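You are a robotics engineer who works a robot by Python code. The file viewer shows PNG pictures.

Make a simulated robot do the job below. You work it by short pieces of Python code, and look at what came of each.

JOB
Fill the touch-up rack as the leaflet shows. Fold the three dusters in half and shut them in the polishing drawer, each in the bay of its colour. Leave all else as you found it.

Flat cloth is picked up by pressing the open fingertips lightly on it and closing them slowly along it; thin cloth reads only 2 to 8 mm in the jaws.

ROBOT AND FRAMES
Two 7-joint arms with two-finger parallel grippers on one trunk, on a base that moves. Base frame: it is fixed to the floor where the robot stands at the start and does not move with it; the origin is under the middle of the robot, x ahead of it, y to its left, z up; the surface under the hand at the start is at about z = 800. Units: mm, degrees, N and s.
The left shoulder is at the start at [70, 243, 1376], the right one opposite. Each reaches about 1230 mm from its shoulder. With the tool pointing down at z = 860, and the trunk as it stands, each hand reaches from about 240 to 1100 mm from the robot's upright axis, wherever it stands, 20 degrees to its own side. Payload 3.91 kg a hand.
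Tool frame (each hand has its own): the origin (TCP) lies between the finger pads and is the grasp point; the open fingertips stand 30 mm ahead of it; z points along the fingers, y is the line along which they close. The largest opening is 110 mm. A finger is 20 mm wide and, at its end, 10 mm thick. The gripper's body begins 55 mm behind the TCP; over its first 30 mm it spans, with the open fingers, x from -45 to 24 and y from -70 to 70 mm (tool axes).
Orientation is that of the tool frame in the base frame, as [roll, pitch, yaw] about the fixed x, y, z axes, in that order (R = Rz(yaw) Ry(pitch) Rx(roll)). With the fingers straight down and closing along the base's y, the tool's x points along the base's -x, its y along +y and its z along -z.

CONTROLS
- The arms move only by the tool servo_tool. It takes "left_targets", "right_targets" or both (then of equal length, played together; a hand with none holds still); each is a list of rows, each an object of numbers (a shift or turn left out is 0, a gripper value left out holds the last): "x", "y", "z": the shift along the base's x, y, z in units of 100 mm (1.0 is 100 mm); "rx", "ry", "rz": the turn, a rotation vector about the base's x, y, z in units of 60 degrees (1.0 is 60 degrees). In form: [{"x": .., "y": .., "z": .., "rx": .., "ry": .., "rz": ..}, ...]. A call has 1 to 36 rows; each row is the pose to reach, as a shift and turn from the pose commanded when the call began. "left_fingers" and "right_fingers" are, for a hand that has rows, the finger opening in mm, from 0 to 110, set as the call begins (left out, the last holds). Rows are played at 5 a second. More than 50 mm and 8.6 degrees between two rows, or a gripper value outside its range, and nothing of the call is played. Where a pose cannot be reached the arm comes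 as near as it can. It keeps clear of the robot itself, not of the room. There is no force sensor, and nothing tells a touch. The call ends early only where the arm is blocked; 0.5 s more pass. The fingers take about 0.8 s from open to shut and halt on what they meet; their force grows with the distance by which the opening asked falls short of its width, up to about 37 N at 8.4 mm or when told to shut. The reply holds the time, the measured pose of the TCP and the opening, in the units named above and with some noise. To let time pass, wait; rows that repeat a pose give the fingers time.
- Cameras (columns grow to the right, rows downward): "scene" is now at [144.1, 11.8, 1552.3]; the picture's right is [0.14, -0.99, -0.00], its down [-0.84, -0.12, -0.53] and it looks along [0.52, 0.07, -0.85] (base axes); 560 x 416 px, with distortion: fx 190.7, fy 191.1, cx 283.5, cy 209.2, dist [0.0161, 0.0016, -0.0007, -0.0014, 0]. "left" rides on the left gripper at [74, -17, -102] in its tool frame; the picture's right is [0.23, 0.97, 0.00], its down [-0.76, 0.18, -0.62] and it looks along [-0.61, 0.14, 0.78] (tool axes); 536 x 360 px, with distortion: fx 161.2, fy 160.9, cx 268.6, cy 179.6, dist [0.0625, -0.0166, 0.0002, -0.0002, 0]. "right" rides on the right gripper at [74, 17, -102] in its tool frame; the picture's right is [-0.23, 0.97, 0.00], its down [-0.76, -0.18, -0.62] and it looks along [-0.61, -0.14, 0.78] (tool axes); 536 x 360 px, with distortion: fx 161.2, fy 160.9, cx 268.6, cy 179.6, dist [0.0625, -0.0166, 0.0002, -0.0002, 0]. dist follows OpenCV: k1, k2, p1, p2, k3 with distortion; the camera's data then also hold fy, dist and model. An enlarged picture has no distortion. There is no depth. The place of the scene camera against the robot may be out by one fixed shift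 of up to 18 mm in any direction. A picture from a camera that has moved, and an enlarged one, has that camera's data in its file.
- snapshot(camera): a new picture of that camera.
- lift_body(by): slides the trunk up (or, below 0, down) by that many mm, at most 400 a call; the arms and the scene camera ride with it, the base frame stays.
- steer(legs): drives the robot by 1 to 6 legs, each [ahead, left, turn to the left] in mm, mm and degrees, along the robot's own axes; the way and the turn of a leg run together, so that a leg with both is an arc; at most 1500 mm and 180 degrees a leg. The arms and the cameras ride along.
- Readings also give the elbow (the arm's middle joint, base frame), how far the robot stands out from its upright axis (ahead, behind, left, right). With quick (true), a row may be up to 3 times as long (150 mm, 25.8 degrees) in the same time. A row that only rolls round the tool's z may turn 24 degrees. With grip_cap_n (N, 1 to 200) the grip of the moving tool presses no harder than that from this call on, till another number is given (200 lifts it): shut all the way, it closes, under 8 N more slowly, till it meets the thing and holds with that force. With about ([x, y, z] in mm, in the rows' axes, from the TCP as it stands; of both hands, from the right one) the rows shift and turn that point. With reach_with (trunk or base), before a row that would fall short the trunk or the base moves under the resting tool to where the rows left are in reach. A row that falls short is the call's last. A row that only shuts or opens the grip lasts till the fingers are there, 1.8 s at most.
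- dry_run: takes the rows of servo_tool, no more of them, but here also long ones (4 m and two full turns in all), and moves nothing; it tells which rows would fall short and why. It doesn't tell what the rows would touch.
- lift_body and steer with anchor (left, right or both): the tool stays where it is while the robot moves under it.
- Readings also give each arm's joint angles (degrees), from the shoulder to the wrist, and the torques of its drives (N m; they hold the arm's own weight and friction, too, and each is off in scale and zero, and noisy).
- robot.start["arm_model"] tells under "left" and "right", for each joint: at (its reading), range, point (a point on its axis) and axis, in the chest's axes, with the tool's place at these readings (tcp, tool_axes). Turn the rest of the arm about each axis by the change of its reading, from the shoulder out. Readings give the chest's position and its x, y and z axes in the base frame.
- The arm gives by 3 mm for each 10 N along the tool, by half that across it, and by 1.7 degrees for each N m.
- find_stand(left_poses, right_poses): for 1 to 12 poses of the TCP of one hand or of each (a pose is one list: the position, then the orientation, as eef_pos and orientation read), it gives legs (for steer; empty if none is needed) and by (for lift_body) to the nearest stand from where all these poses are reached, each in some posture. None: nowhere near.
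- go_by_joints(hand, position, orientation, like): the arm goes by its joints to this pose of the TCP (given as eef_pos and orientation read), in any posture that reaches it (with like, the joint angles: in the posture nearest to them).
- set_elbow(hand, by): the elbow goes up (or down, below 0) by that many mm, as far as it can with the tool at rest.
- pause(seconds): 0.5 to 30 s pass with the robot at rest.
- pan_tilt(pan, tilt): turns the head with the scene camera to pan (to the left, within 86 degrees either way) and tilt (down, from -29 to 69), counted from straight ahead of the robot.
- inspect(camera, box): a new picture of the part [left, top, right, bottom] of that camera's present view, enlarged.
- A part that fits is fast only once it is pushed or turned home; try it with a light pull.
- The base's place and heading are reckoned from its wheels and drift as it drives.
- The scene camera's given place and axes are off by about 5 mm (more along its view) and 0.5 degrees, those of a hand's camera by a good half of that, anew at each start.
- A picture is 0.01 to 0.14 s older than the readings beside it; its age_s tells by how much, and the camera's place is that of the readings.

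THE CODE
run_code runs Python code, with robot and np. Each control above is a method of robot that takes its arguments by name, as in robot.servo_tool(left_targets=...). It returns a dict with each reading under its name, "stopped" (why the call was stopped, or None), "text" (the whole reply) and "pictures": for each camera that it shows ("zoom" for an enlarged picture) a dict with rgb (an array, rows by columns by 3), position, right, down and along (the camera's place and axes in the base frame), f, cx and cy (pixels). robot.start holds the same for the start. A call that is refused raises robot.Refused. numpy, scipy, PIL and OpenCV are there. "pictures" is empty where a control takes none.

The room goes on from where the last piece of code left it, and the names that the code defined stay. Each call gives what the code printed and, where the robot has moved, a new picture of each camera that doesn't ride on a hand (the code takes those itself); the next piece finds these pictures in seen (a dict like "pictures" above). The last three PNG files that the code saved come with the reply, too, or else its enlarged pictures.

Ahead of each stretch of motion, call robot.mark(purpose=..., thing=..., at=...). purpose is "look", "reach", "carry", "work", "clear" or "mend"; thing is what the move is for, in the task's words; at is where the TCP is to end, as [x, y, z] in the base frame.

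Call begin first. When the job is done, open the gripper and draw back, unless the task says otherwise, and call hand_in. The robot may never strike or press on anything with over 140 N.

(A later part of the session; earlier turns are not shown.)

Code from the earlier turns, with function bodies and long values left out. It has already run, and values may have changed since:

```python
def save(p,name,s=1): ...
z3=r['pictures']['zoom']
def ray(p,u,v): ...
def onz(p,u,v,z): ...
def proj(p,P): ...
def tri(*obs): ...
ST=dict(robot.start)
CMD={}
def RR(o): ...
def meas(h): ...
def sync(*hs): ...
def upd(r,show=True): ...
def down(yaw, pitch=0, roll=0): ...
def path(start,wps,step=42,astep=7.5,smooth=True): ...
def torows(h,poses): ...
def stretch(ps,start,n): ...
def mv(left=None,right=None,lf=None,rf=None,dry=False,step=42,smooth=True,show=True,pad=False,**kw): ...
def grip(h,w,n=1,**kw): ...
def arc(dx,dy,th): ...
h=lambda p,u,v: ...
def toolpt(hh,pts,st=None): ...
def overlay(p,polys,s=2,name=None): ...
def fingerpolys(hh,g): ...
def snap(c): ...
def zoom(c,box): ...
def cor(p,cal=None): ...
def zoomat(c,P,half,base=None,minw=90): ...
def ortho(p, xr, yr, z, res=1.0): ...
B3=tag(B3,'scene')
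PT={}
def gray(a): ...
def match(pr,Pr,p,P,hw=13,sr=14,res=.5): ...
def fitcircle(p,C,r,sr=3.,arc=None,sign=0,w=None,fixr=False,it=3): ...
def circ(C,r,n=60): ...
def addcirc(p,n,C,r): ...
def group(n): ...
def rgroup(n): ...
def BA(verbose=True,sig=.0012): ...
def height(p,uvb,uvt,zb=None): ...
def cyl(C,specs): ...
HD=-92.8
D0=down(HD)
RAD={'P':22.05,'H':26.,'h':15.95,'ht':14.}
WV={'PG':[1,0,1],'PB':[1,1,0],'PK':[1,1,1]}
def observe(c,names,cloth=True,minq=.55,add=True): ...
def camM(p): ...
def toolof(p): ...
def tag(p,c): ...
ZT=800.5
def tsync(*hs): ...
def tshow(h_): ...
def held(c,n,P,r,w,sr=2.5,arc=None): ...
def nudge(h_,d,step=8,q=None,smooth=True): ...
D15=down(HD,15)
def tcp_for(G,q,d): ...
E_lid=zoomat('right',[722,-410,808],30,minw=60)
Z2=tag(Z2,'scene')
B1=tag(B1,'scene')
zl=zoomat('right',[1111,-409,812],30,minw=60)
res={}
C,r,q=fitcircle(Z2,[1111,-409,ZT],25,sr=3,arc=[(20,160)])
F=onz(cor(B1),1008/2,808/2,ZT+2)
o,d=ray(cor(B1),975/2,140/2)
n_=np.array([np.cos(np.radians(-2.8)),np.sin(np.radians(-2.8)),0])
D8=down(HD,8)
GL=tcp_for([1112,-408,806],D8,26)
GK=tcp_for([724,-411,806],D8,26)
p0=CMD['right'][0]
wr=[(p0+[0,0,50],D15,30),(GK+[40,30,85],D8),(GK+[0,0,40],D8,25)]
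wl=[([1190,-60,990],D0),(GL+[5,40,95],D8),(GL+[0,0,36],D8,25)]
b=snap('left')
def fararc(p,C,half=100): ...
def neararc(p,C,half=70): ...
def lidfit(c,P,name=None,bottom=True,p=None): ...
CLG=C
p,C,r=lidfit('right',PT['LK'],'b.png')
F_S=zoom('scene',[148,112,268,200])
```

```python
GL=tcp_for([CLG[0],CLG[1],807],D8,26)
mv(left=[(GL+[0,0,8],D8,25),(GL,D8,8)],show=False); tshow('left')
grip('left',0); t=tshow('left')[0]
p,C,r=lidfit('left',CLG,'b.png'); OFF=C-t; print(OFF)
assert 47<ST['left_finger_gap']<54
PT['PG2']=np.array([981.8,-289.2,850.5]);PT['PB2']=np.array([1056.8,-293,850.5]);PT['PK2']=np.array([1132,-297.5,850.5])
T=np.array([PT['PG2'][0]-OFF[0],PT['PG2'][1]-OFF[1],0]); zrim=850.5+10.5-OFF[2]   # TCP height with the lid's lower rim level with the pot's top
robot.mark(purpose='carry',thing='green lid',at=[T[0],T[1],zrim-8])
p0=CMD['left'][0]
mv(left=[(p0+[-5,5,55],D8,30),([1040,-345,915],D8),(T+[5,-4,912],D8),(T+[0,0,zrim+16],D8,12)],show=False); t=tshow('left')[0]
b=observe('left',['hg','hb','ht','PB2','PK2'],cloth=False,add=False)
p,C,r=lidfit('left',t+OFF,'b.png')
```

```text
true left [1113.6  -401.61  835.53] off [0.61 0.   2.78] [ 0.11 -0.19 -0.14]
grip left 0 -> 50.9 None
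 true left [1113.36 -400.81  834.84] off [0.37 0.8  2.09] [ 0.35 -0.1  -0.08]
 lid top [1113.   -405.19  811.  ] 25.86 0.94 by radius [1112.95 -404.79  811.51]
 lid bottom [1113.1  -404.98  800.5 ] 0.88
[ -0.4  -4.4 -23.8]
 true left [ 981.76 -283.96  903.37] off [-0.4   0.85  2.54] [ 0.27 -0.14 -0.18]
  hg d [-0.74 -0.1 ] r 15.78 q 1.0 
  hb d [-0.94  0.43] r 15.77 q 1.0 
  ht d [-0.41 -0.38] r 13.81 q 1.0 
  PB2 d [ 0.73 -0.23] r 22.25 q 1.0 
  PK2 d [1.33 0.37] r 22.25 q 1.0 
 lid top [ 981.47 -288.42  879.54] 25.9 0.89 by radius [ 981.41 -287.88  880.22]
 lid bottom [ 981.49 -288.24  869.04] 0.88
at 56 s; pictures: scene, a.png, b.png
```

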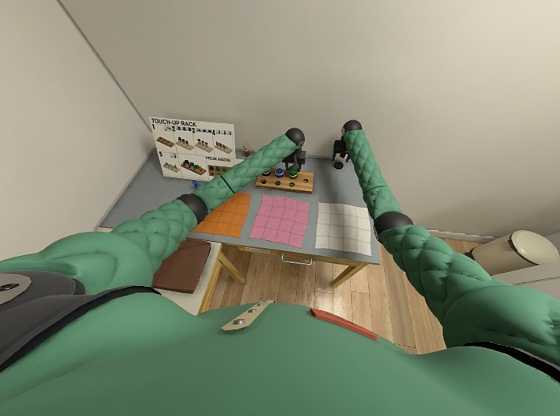

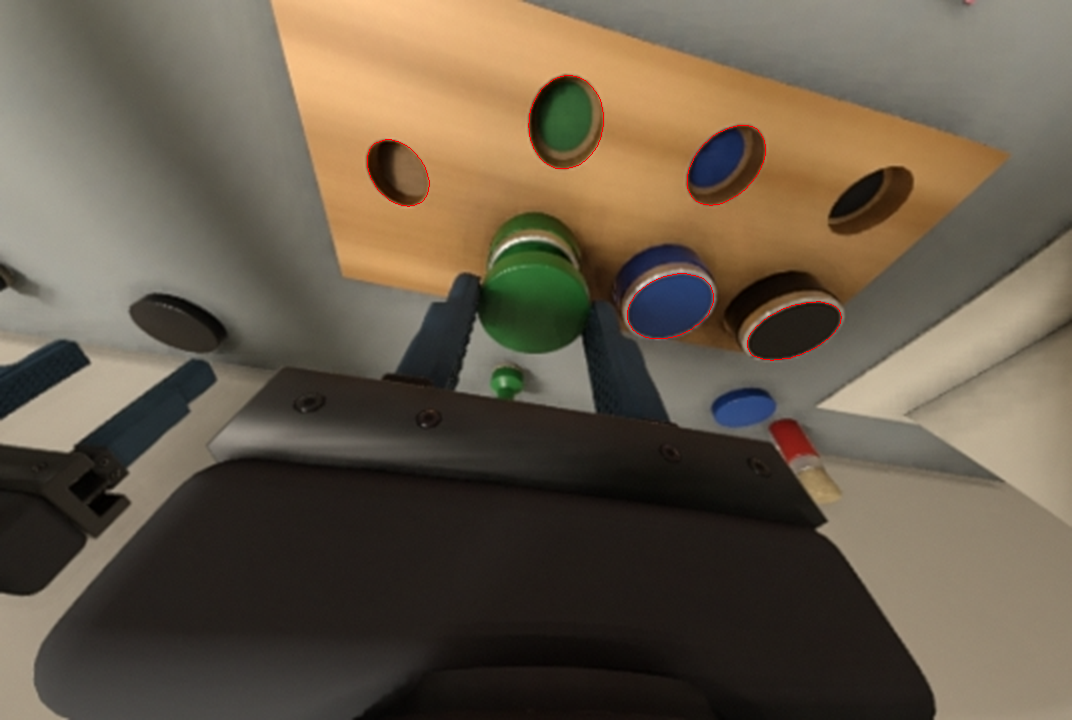

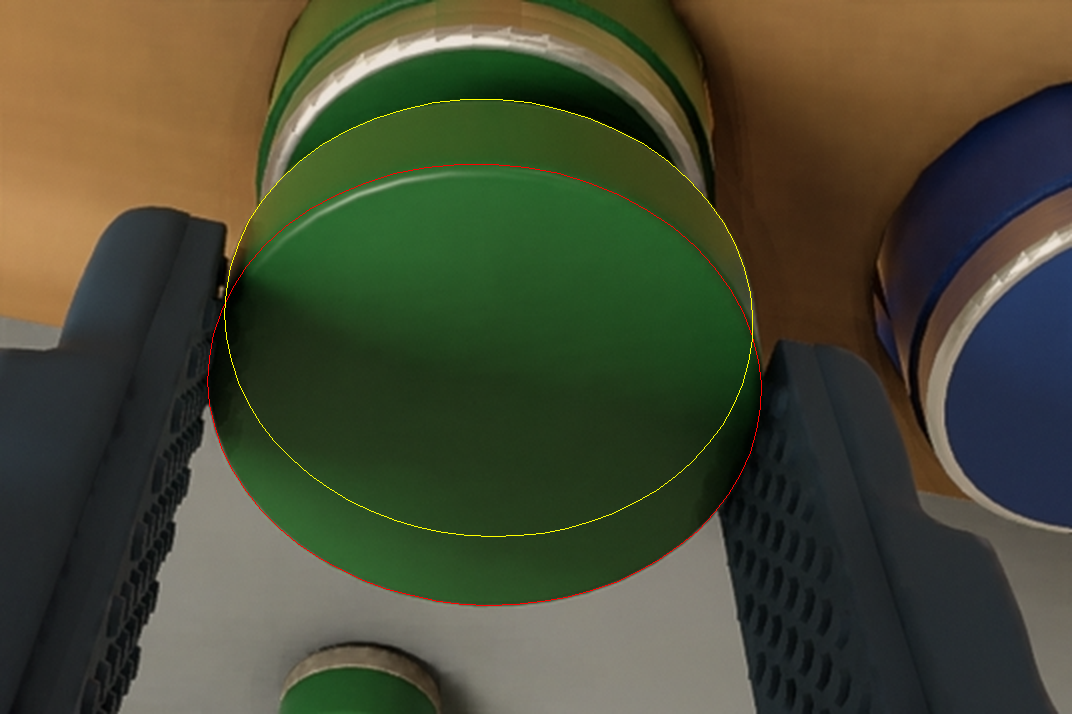

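```python
def potfit(c,P,w,z=852.,half=58,name=None,extra=[]):
    P=np.array([P[0],P[1],z]); p=zoomat(c,P,32,minw=60)
    C,r,q=fitcircle(p,P,22.0,sr=2,arc=neararc(p,P,half),w=w,fixr=True)
    with np.printoptions(precision=2): print(' pot',C,round(q,2))
    if name: overlay(cor(p),[(circ(C,r),'red')]+extra,2,name)
    return p,C
for zz_ in (851,852,853):
    p,Cp=potfit('left',PT['PG2'],WV['PG'],zz_,name='a.png')
print({n:PT[n] for n in ('HG','HB','HK','hg','hb','hk')})
zs=zoomat('scene',[1095,-295,850],60,minw=45)
for n in('PB2','PK2'):
    C1,r1,q1=fitcircle(zs,PT[n],22,sr=3,w=WV[n[:2]]); pl=zoomat('left',PT[n],25,minw=60); C2,r2,q2=fitcircle(pl,PT[n],22,sr=3,w=WV[n[:2]])
    print(n,C1,round(r1,2),round(q1,2),tri((cor(zs),*proj(cor(zs),C1)),(cor(pl),*proj(cor(pl),C2))))
```

```text
pot [ 980.21 -288.59  851.  ] 0.82
 pot [ 980.18 -288.12  852.  ] 0.85
 pot [ 980.17 -287.64  853.  ] 0.85
{'HG': array([ 981.2, -289.6,  827.9]), 'HB': array([1056.1, -293.3,  827.8]), 'HK': array([1131.1, -297. ,  828. ]), 'hg': array([ 984.2, -226.4,  828. ]), 'hb': array([1059.3, -230.3,  828. ]), 'hk': array([1134.3, -234. ,  828. ])}
PB2 [1056.9 -293.9  850.5] 22.05 0.99 (array([1056.7, -292.3,  852. ]), [0.1, 0.1])
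PK2 [1132.4 -298.2  850.5] 22.5 0.31 (array([1131.9, -296.4,  852. ]), [0.3, 0.3])
at 56 s; pictures: a.png
```

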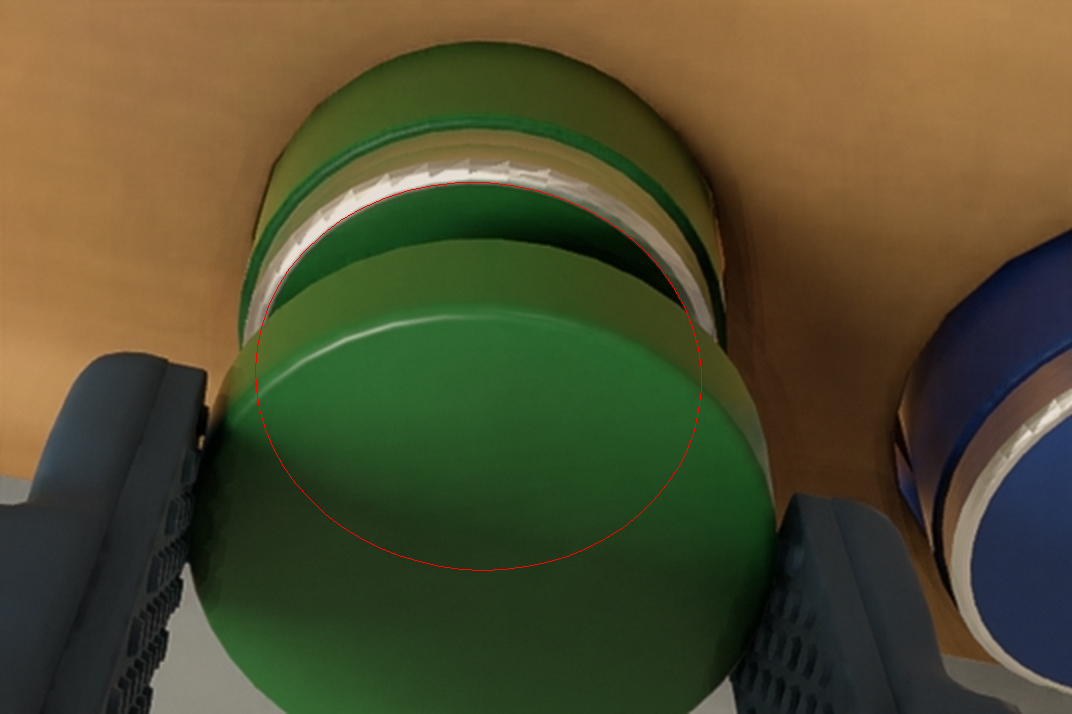

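```python
OFF=np.array([-.3,-4.2,-23.5])
nudge('left',[-1.25,0,-14],step=7,smooth=False); t=tshow('left')[0]
p,C,r=lidfit('left',t+OFF,'b.png')
def neckfit(c,P,z,r,half=50,name=None,extra=[],w=None):
    P=np.array([P[0],P[1],z]); p=zoomat(c,P,32,minw=60)
    C,r,q=fitcircle(p,P,r,sr=1.2,arc=neararc(p,P,half),w=w,fixr=True)
    with np.printoptions(precision=2): print(' neck',C,round(q,2))
    if name: overlay(cor(p),[(circ(C,r),'red')]+extra,2,name)
    return p,C
b=observe('left',['hg','PB2'],cloth=False,add=False)
p=zoomat('left',[980.2,-288.1,852],32,minw=60); overlay(cor(p),cyl([980.2,-288.1],[(852,22,'red'),(844,25,'cyan'),(844,23.7,'yellow')]),2,'a.png')
```

```text
true left [ 980.8  -284.13  888.63] off [-0.11  0.68  1.79] [ 0.23 -0.12 -0.2 ]
 lid top [ 980.46 -288.4   865.13] 25.78 0.88 by radius [ 980.44 -288.28  865.29]
 lid bottom [ 979.87 -286.42  854.63] 0.45
  hg d [-0.82 -0.88] r 15.77 q 1.0 
  PB2 d [ 0.74 -1.11] r 22.23 q 0.94
at 57 s; pictures: scene, b.png, a.png
```

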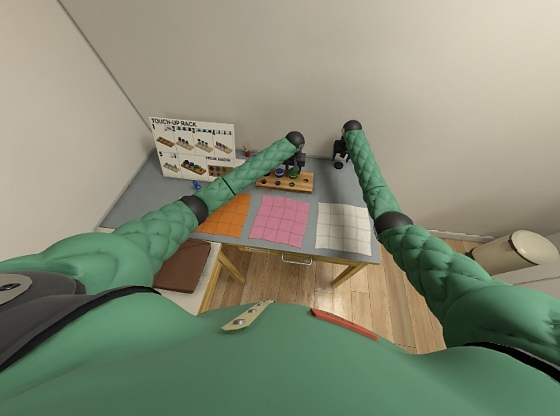

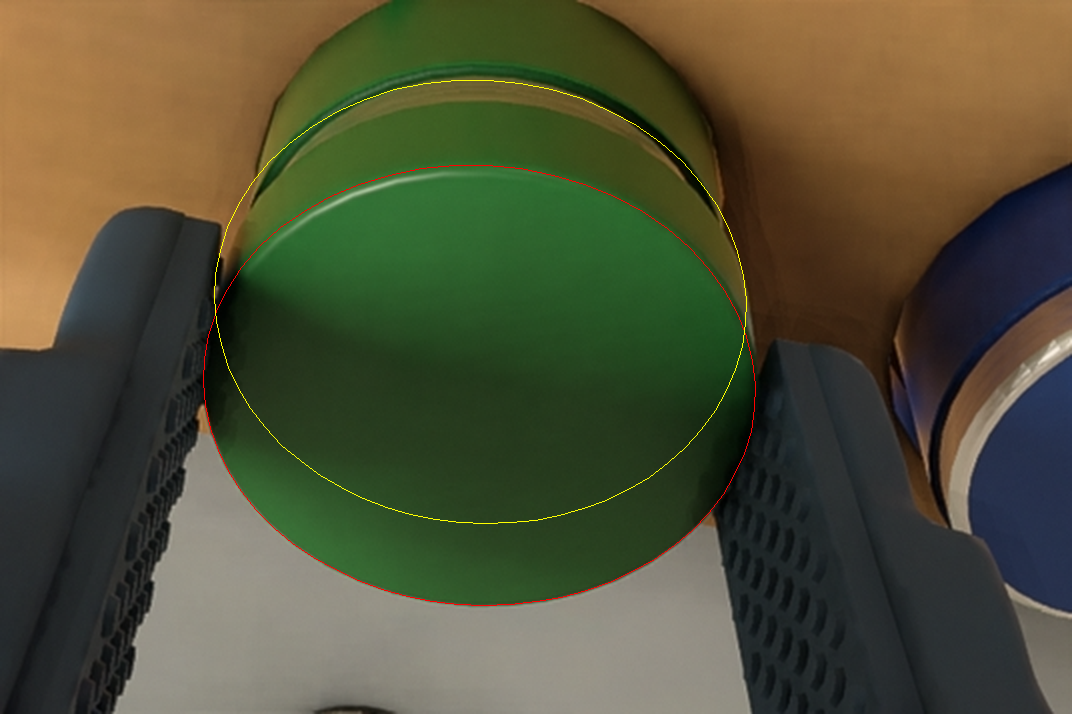

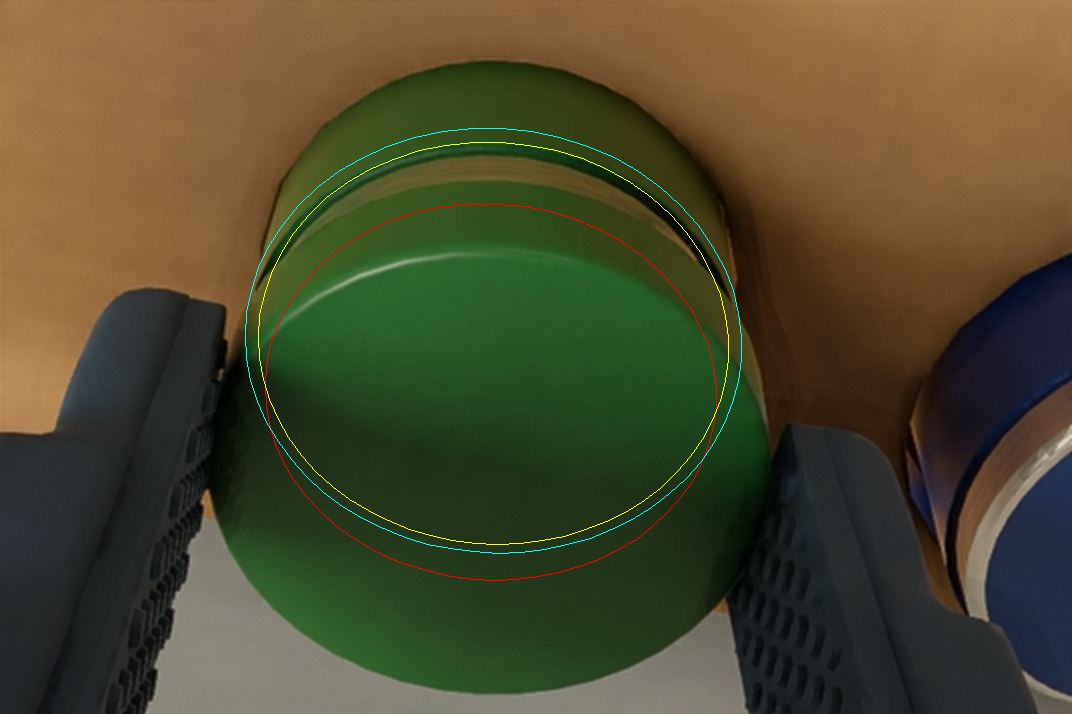

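```python
robot.mark(purpose='work',thing='green lid (press home)',at=[980.5,-284.7,878])
p0=CMD['left'][0]; print(ST['left_joint torques'])
mv(left=[(p0+[-.3,-.5,-1],D8),(p0+[-.3,-.5,-15],D8,3)],smooth=False,show=False); t=tshow('left')[0]; print(ST['left_joint torques'],ST['left_finger_gap'])
p,C,r=lidfit('left',t+OFF,'b.png',bottom=False)
b=observe('left',['hg','PB2'],cloth=False,add=False)
save(zoomat('scene',[1020,-290,845],50,minw=45),'c.png',2)
```

```text
[40.84, -0.36, 12.97, 8.46, -0.41, 0.51, -0.25]
 true left [ 981.02 -283.03  880.21] off [0.41 2.29 8.37] [ 0.17 -0.09 -0.23]
[32.44, -0.41, 9.28, 3.98, -0.35, 0.53, -0.28] 50.9
 lid top [ 980.68 -287.34  856.71] 25.79 0.83 by radius [ 980.66 -287.21  856.88]
  hg d [-0.45  0.89] r 15.76 q 1.0 
  PB2 d [1.1  0.65] r 22.23 q 0.9
at 59 s; pictures: scene, b.png, a.png, c.png
```

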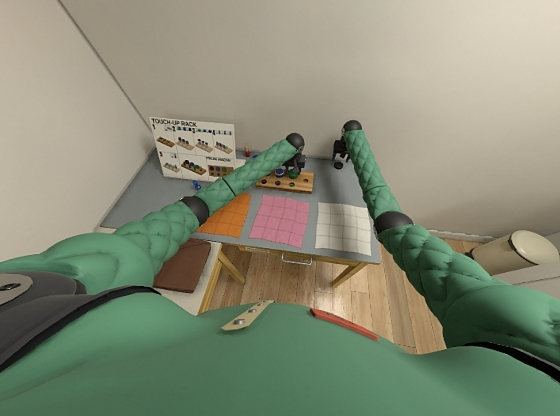

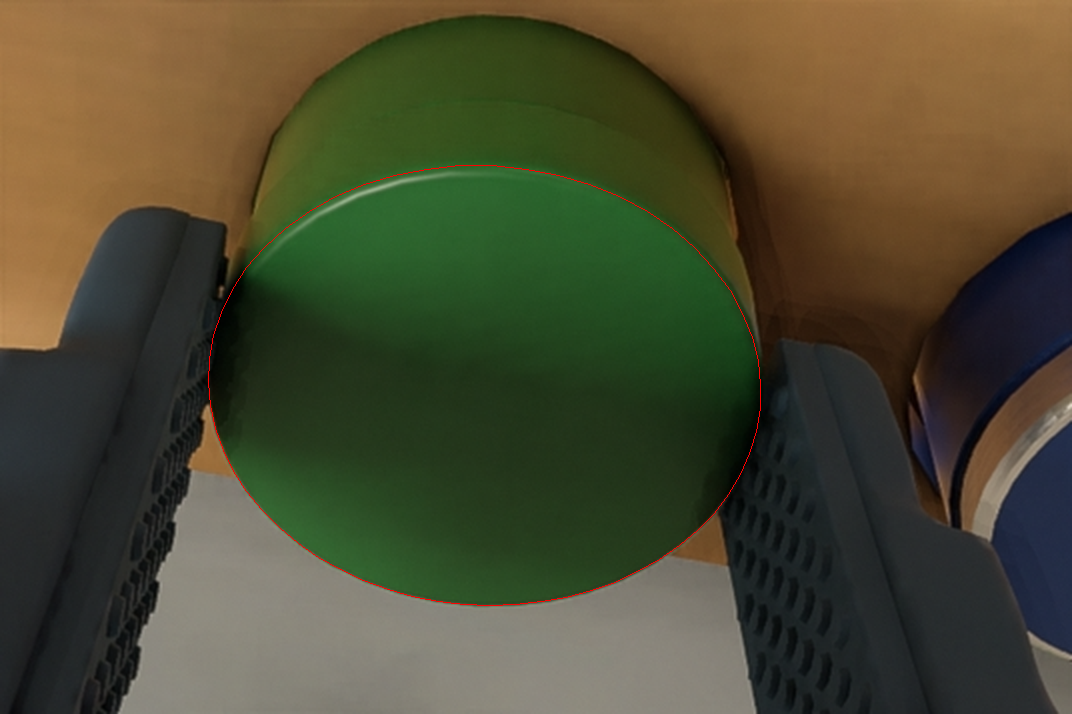

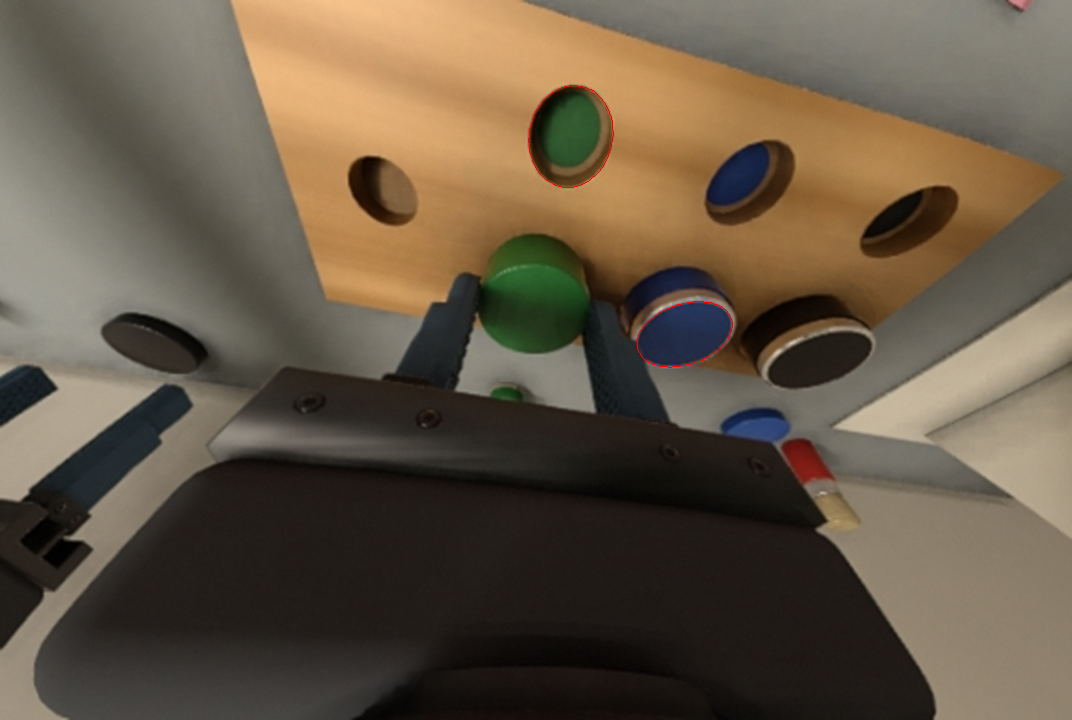

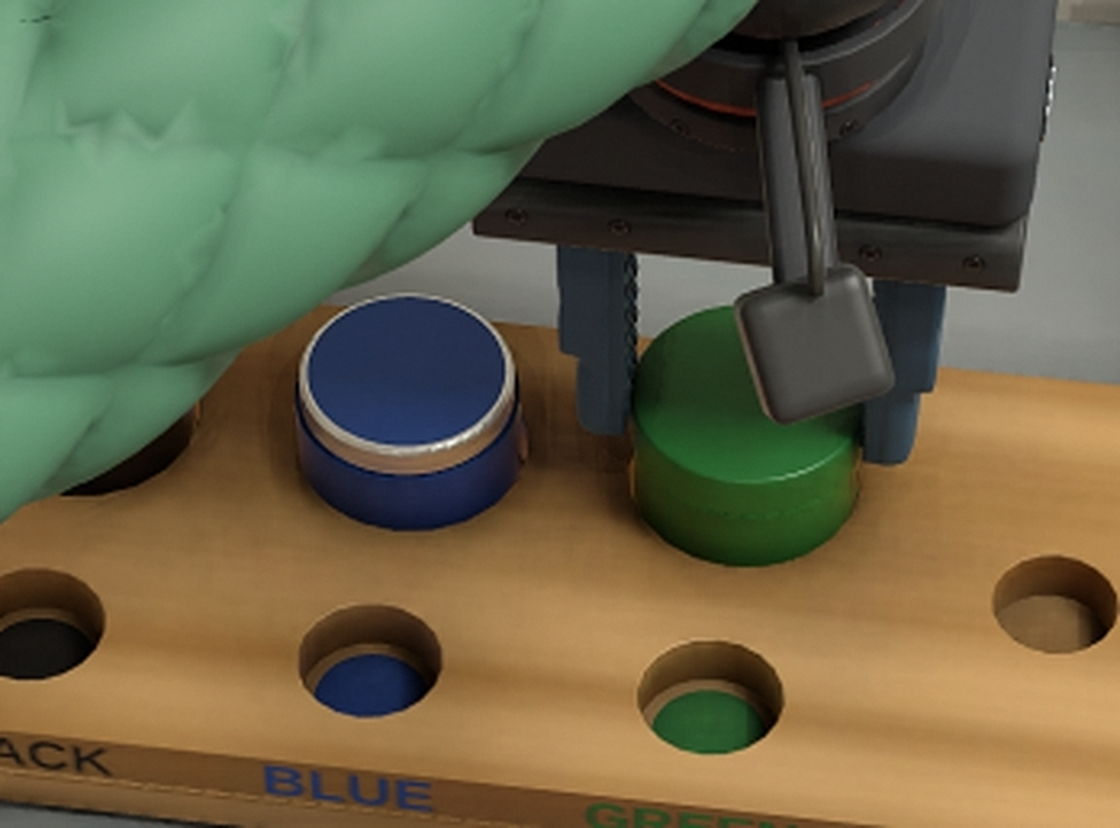

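```python
nudge('left',[0,0,-7],step=3.5,smooth=False); t=tshow('left')[0]; print(ST['left_joint torques'],ST['left_finger_gap'])
p,C,r=lidfit('left',t+OFF,bottom=False); b=observe('left',['hg','PB2'],cloth=False,add=False)
robot.mark(purpose='work',thing='green lid (light pull)',at=[980.5,-284.7,885])
p0=CMD['left'][0]
mv(left=[([p0[0],p0[1],877],D8,7),([p0[0],p0[1],883],D8,3)],smooth=False,show=False); t=tshow('left')[0]; print(ST['left_joint torques'],ST['left_finger_gap'])
p,C,r=lidfit('left',t+OFF,'b.png',bottom=False)
save(zoomat('scene',[1020,-290,845],50,minw=45),'c.png',2)
```

```text
true left [ 981.32 -285.03  877.21] off [ 0.71  0.29 12.37] [ 0.02  0.05 -0.08]
[27.96, 2.29, 7.6, 0.23, -0.67, 0.5, -0.35] 51.3
 lid top [ 981.25 -291.18  853.71] 26.42 0.86 by radius [ 980.96 -288.76  856.67]
  hg d [-0.03 -0.6 ] r 15.85 q 1.0 
  PB2 d [ 2.25 -1.46] r 22.46 q 0.9 
 true left [ 981.61 -284.77  885.83] off [1.   0.55 2.83] [ 0.14  0.04 -0.16]
[41.26, -1.49, 12.93, 8.68, -0.38, 0.5, -0.28] 51.4
 lid top [ 981.58 -290.7   862.33] 26.55 0.83 by radius [ 981.24 -287.83  865.88]
at 61 s; pictures: scene, a.png, b.png, c.png
```

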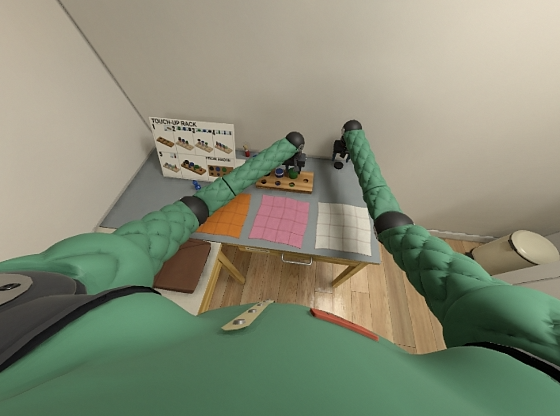

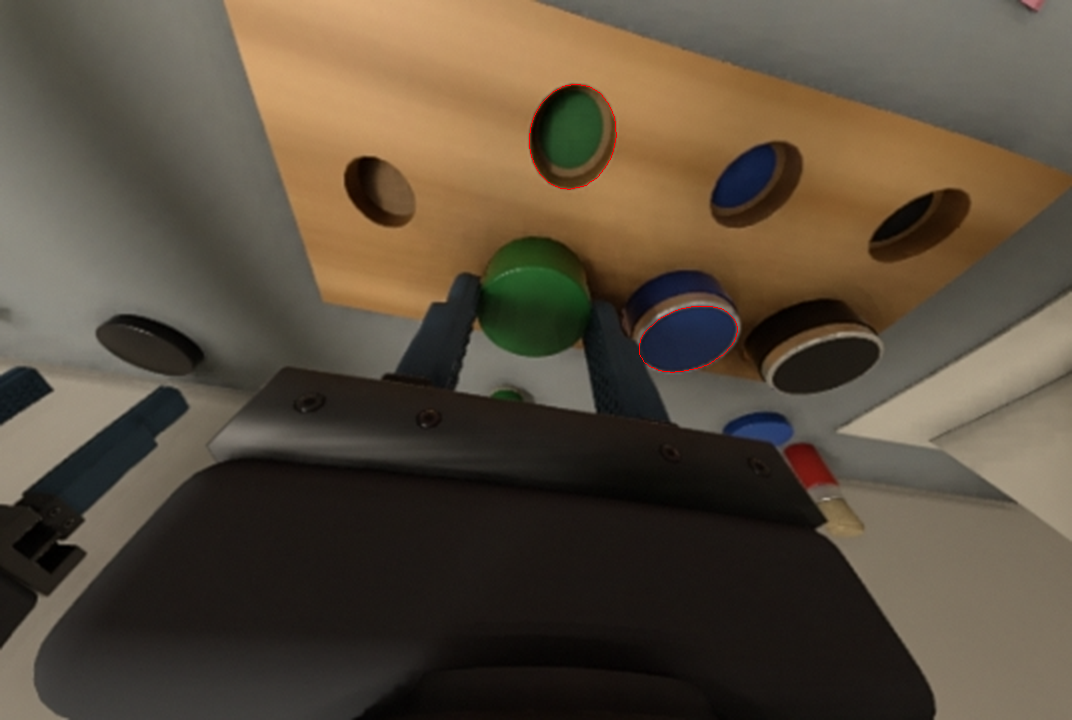

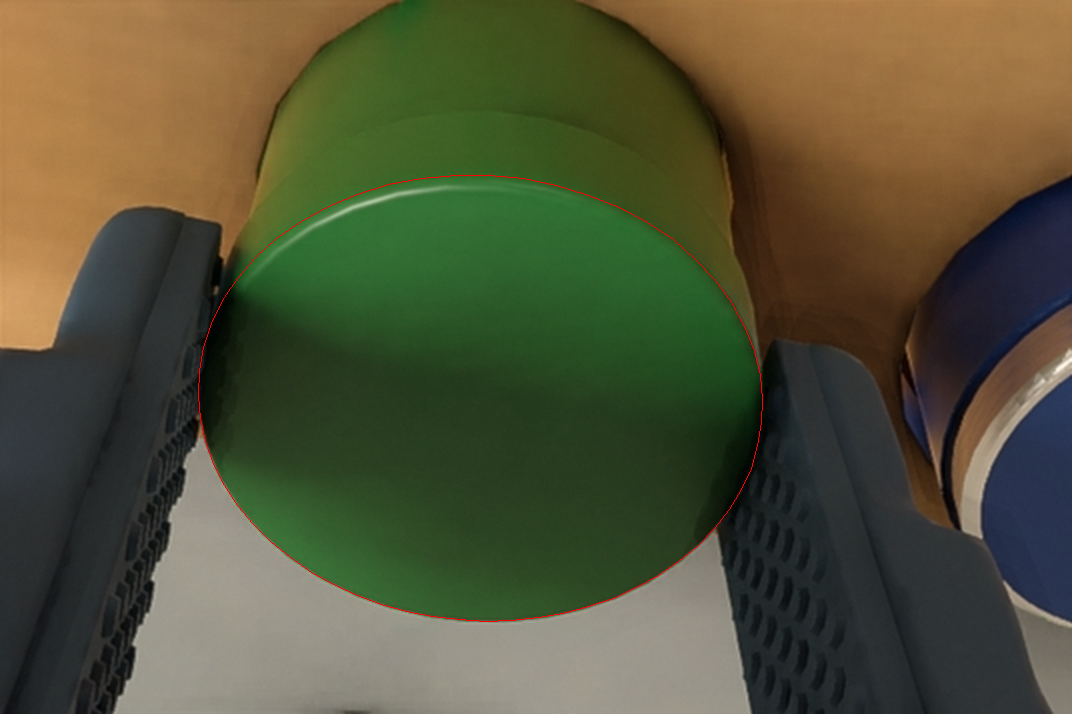

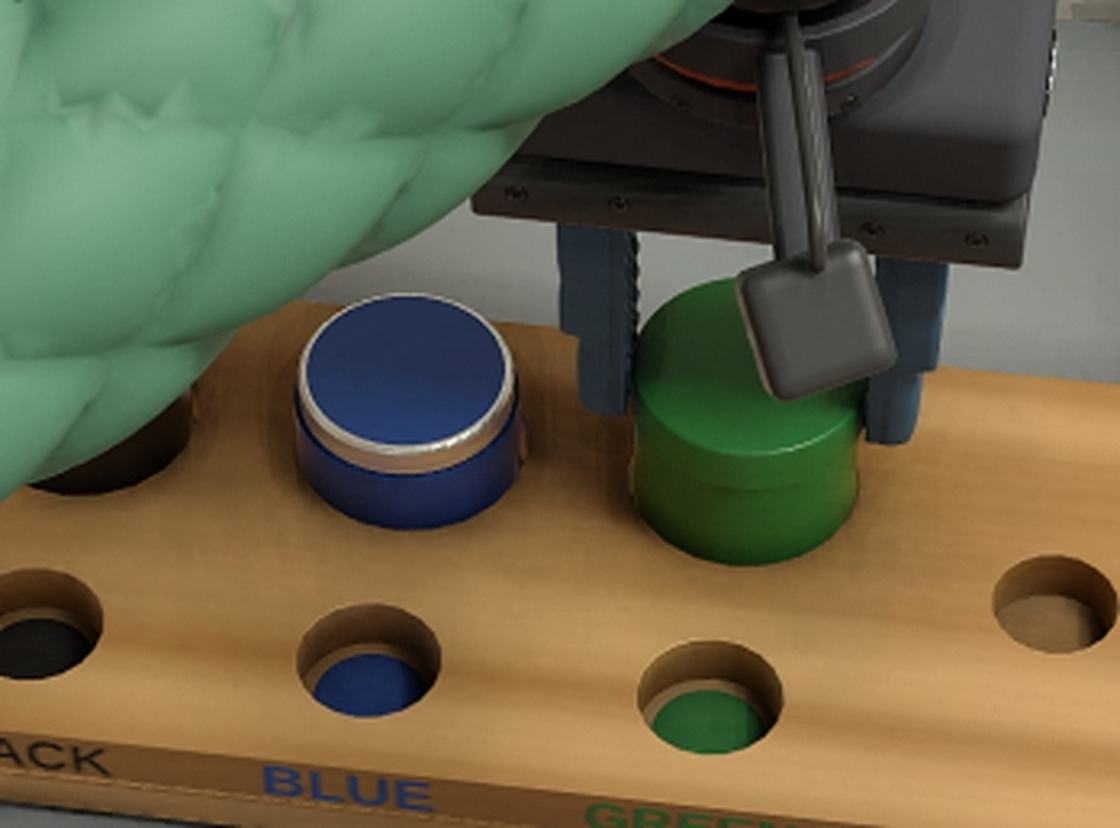

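```python
robot.mark(purpose='carry',thing='green pot with its lid (back on its floor)',at=[980.5,-284.7,876])
p0=CMD['left'][0]
mv(left=[([p0[0],p0[1],871.5],D8,4)],smooth=False,show=False); t=tshow('left')[0]
p,C,r=lidfit('left',t+OFF+[0,0,3.3],bottom=False)
assert abs(C[2]-856.7)<1.5
DB=down(-58,12)
GB=tcp_for([1206,-422,806],DB,26); print(GB)
p0=CMD['left'][0]
w=[(p0+[0,0,48],D8,30),([1130,-365,922],down(-68,12)),(GB+[-6,6,60],DB),(GB+[0,0,34],DB,20)]
mv(left=w+[(GB,DB)],dry=True)
robot.mark(purpose='clear',thing='green lid',at=list(p0+[0,0,48]))
grip('left',66)
robot.mark(purpose='reach',thing='blue lid',at=list(GB))
mv(left=w[:2]); save(snap('left'),'a.png',2); save(zoom('scene',[180,100,300,190]),'b.png',2)
```

```text
true left [ 980.74 -285.15  875.42] off [0.12 0.17 3.92] [-0.05  0.04 -0.08]
 lid top [ 980.43 -288.46  855.22] 25.89 0.84 by radius [ 980.37 -287.97  855.83]
[1203.1 -417.4  831.4]
15 rows: every row is in reach
grip left 66 -> 65.8 None
t 64.6 stopped None
  left [1131.9, -363.9, 925.5] [-180.0, 11.8, 111.9] gap 65.8 elbow [1371.0, 113.2, 1090.9] err [1.9 1.1 3.5]
  right [725.8, -404.8, 872.7] [180.0, 8.3, 87.4] gap 65.8 elbow [639.5, 124.9, 1069.8] err [1.6 2.6 1. ]
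at 65 s; pictures: scene, a.png, b.png
```

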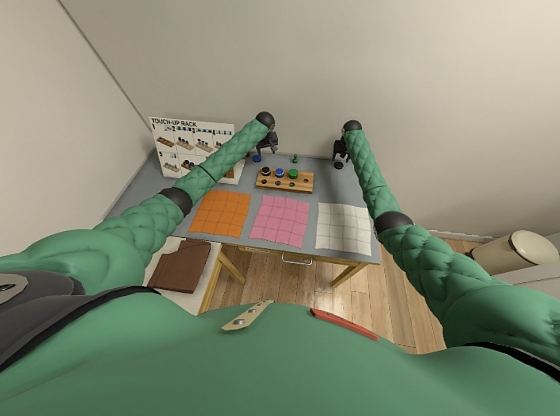

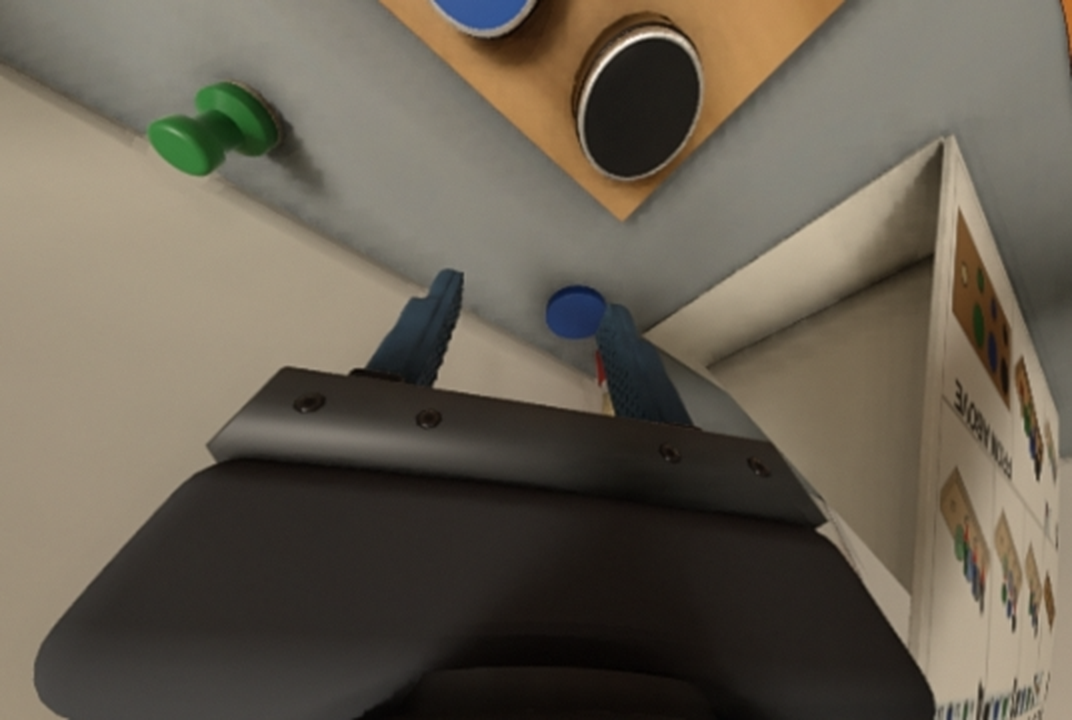

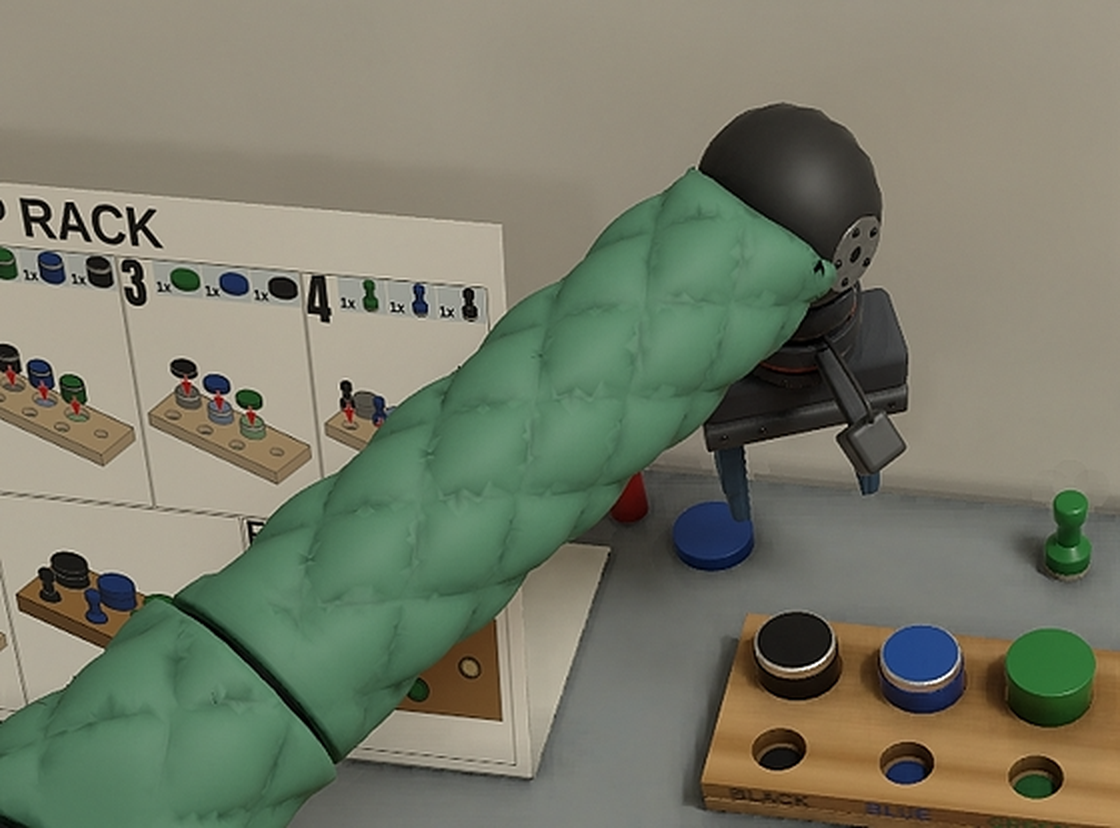

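```python
CMD['left']=(CMD['left'][0]+[0.3,.6,2.2],CMD['left'][1])
DB=down(-65,20)
def tcp2(G,q,x,d): return np.array(G,float)-q.apply([x,0,d])
GB=tcp2([1206,-422,808],DB,2,26); print(GB,GB+DB.apply([10,0,30]))
mv(left=[(GB+[-12,10,62],DB),(GB+[0,0,30],DB,20)]); tshow('left')
p,C,r=lidfit('left',[1206,-422,811],'b.png'); CLB=C
save(snap('left'),'a.png',2); save(zoom('scene',[190,110,300,190]),'c.png',2)
```

```text
[1203.  -415.6  833.1] [1203.4 -416.4  801.5]
t 66.4 stopped None
  left [1203.2, -414.7, 863.1] [179.9, 19.8, 114.8] gap 65.8 elbow [1371.4, 112.1, 1089.8] err [ 0.2  0.9 -0. ]
  right [726.0, -404.7, 872.6] [180.0, 8.3, 87.4] gap 65.8 elbow [639.5, 124.9, 1069.8] err [1.8 2.7 0.9]
 true left [1204.62 -414.84  863.14] off [1.58 0.81 0.03] [ 0.18  0.16 -0.06]
 lid top [1206.95 -423.21  811.  ] 25.66 0.95 by radius [1207.17 -423.56  810.55]
 lid bottom [1206.79 -423.07  800.5 ] 1.0
at 66 s; pictures: scene, b.png, a.png, c.png
```

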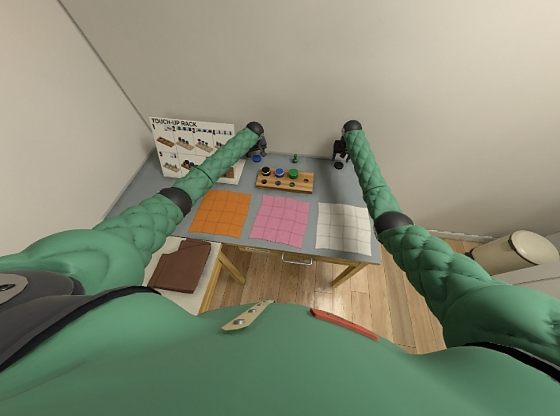

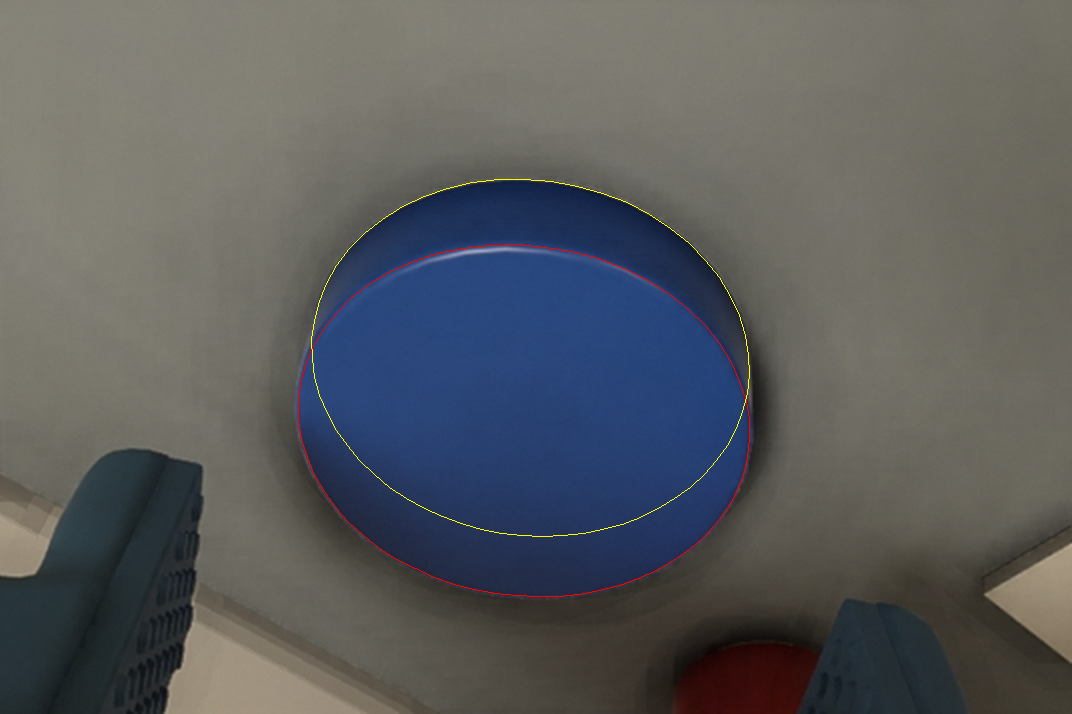

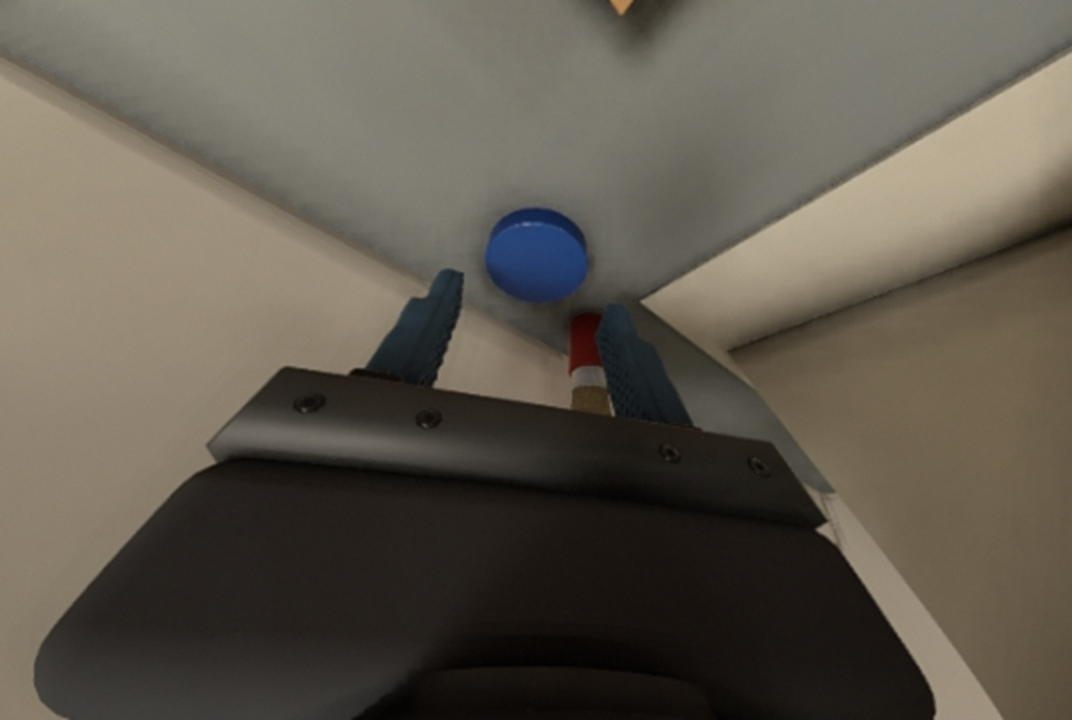

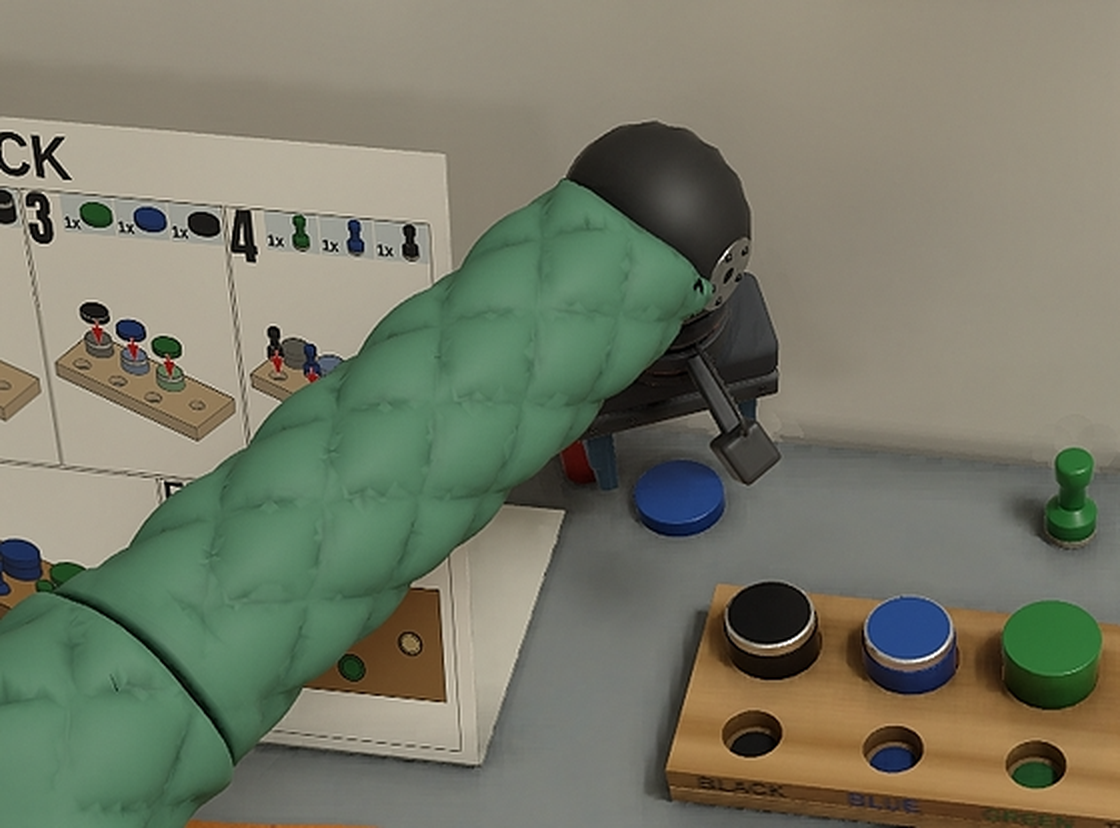

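```python
F_br2=zoomat('left',[1267,-452,830],30,minw=60)
GB=tcp2([CLB[0]-1,CLB[1]-.6,808.3],DB,2,26)
mv(left=[(GB+[0,0,8],DB,22),(GB,DB,8)],show=False); tshow('left')
grip('left',0); t=tshow('left')[0]
p,C,r=lidfit('left',CLB,'c.png'); OFF=C-t; print(OFF)
assert 47<ST['left_finger_gap']<54
PT['PB2']=np.array([1056.7,-292.5,852]);PT['PK2']=np.array([1131.9,-296.6,852])
T=np.array([PT['PB2'][0]-OFF[0]-1,PT['PB2'][1]-OFF[1]-.6,0]); zrim=852+10.5-OFF[2]
robot.mark(purpose='carry',thing='blue lid',at=[T[0],T[1],zrim-6])
p0=CMD['left'][0]
mv(left=[(p0+[-12,10,55],DB,30),([1125,-355,915],DB),(T+[5,-4,912],DB),(T+[0,0,zrim+12],DB,12)],show=False); t=tshow('left')[0]
b=observe('left',['hg','hb','hk','PK2'],cloth=False,add=False)
p,C,r=lidfit('left',t+OFF)
p,Cp=potfit('left',PT['PB2'],WV['PB'],852,name='b.png',extra=[(circ(C,r),'yellow')])
```

```text
true left [1204.58 -416.41  833.3 ] off [ 1.59  1.05 -0.12] [ 0.2   0.07 -0.15]
grip left 0 -> 51.1 None
 true left [1203.64 -415.88  833.58] off [0.65 1.57 0.17] [ 0.17  0.24 -0.17]
 lid top [1206.99 -423.11  811.  ] 26.38 0.73 by radius [1205.5  -420.8   813.31]
 lid bottom [1207.16 -423.08  800.5 ] 1.0
[  3.4  -7.2 -22.6]
 true left [1053.29 -286.68  897.46] off [ 0.94 -0.81  0.37] [ 0.07  0.21 -0.16]
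  hb d [ 0.1  -1.19] r 15.79 q 1.0 
  hk d [ 0.05 -0.68] r 15.74 q 1.0 
  PK2 d [ 1.03 -1.44] r 22.12 q 0.52 skip
 lid top [1056.63 -294.43  874.87] 26.07 0.84 by radius [1055.87 -293.24  876.06]
 lid bottom [1056.66 -293.82  864.37] 0.82
 pot [1057.4  -293.23  852.  ] 0.95
at 72 s; pictures: scene, c.png, a.png, b.png
```

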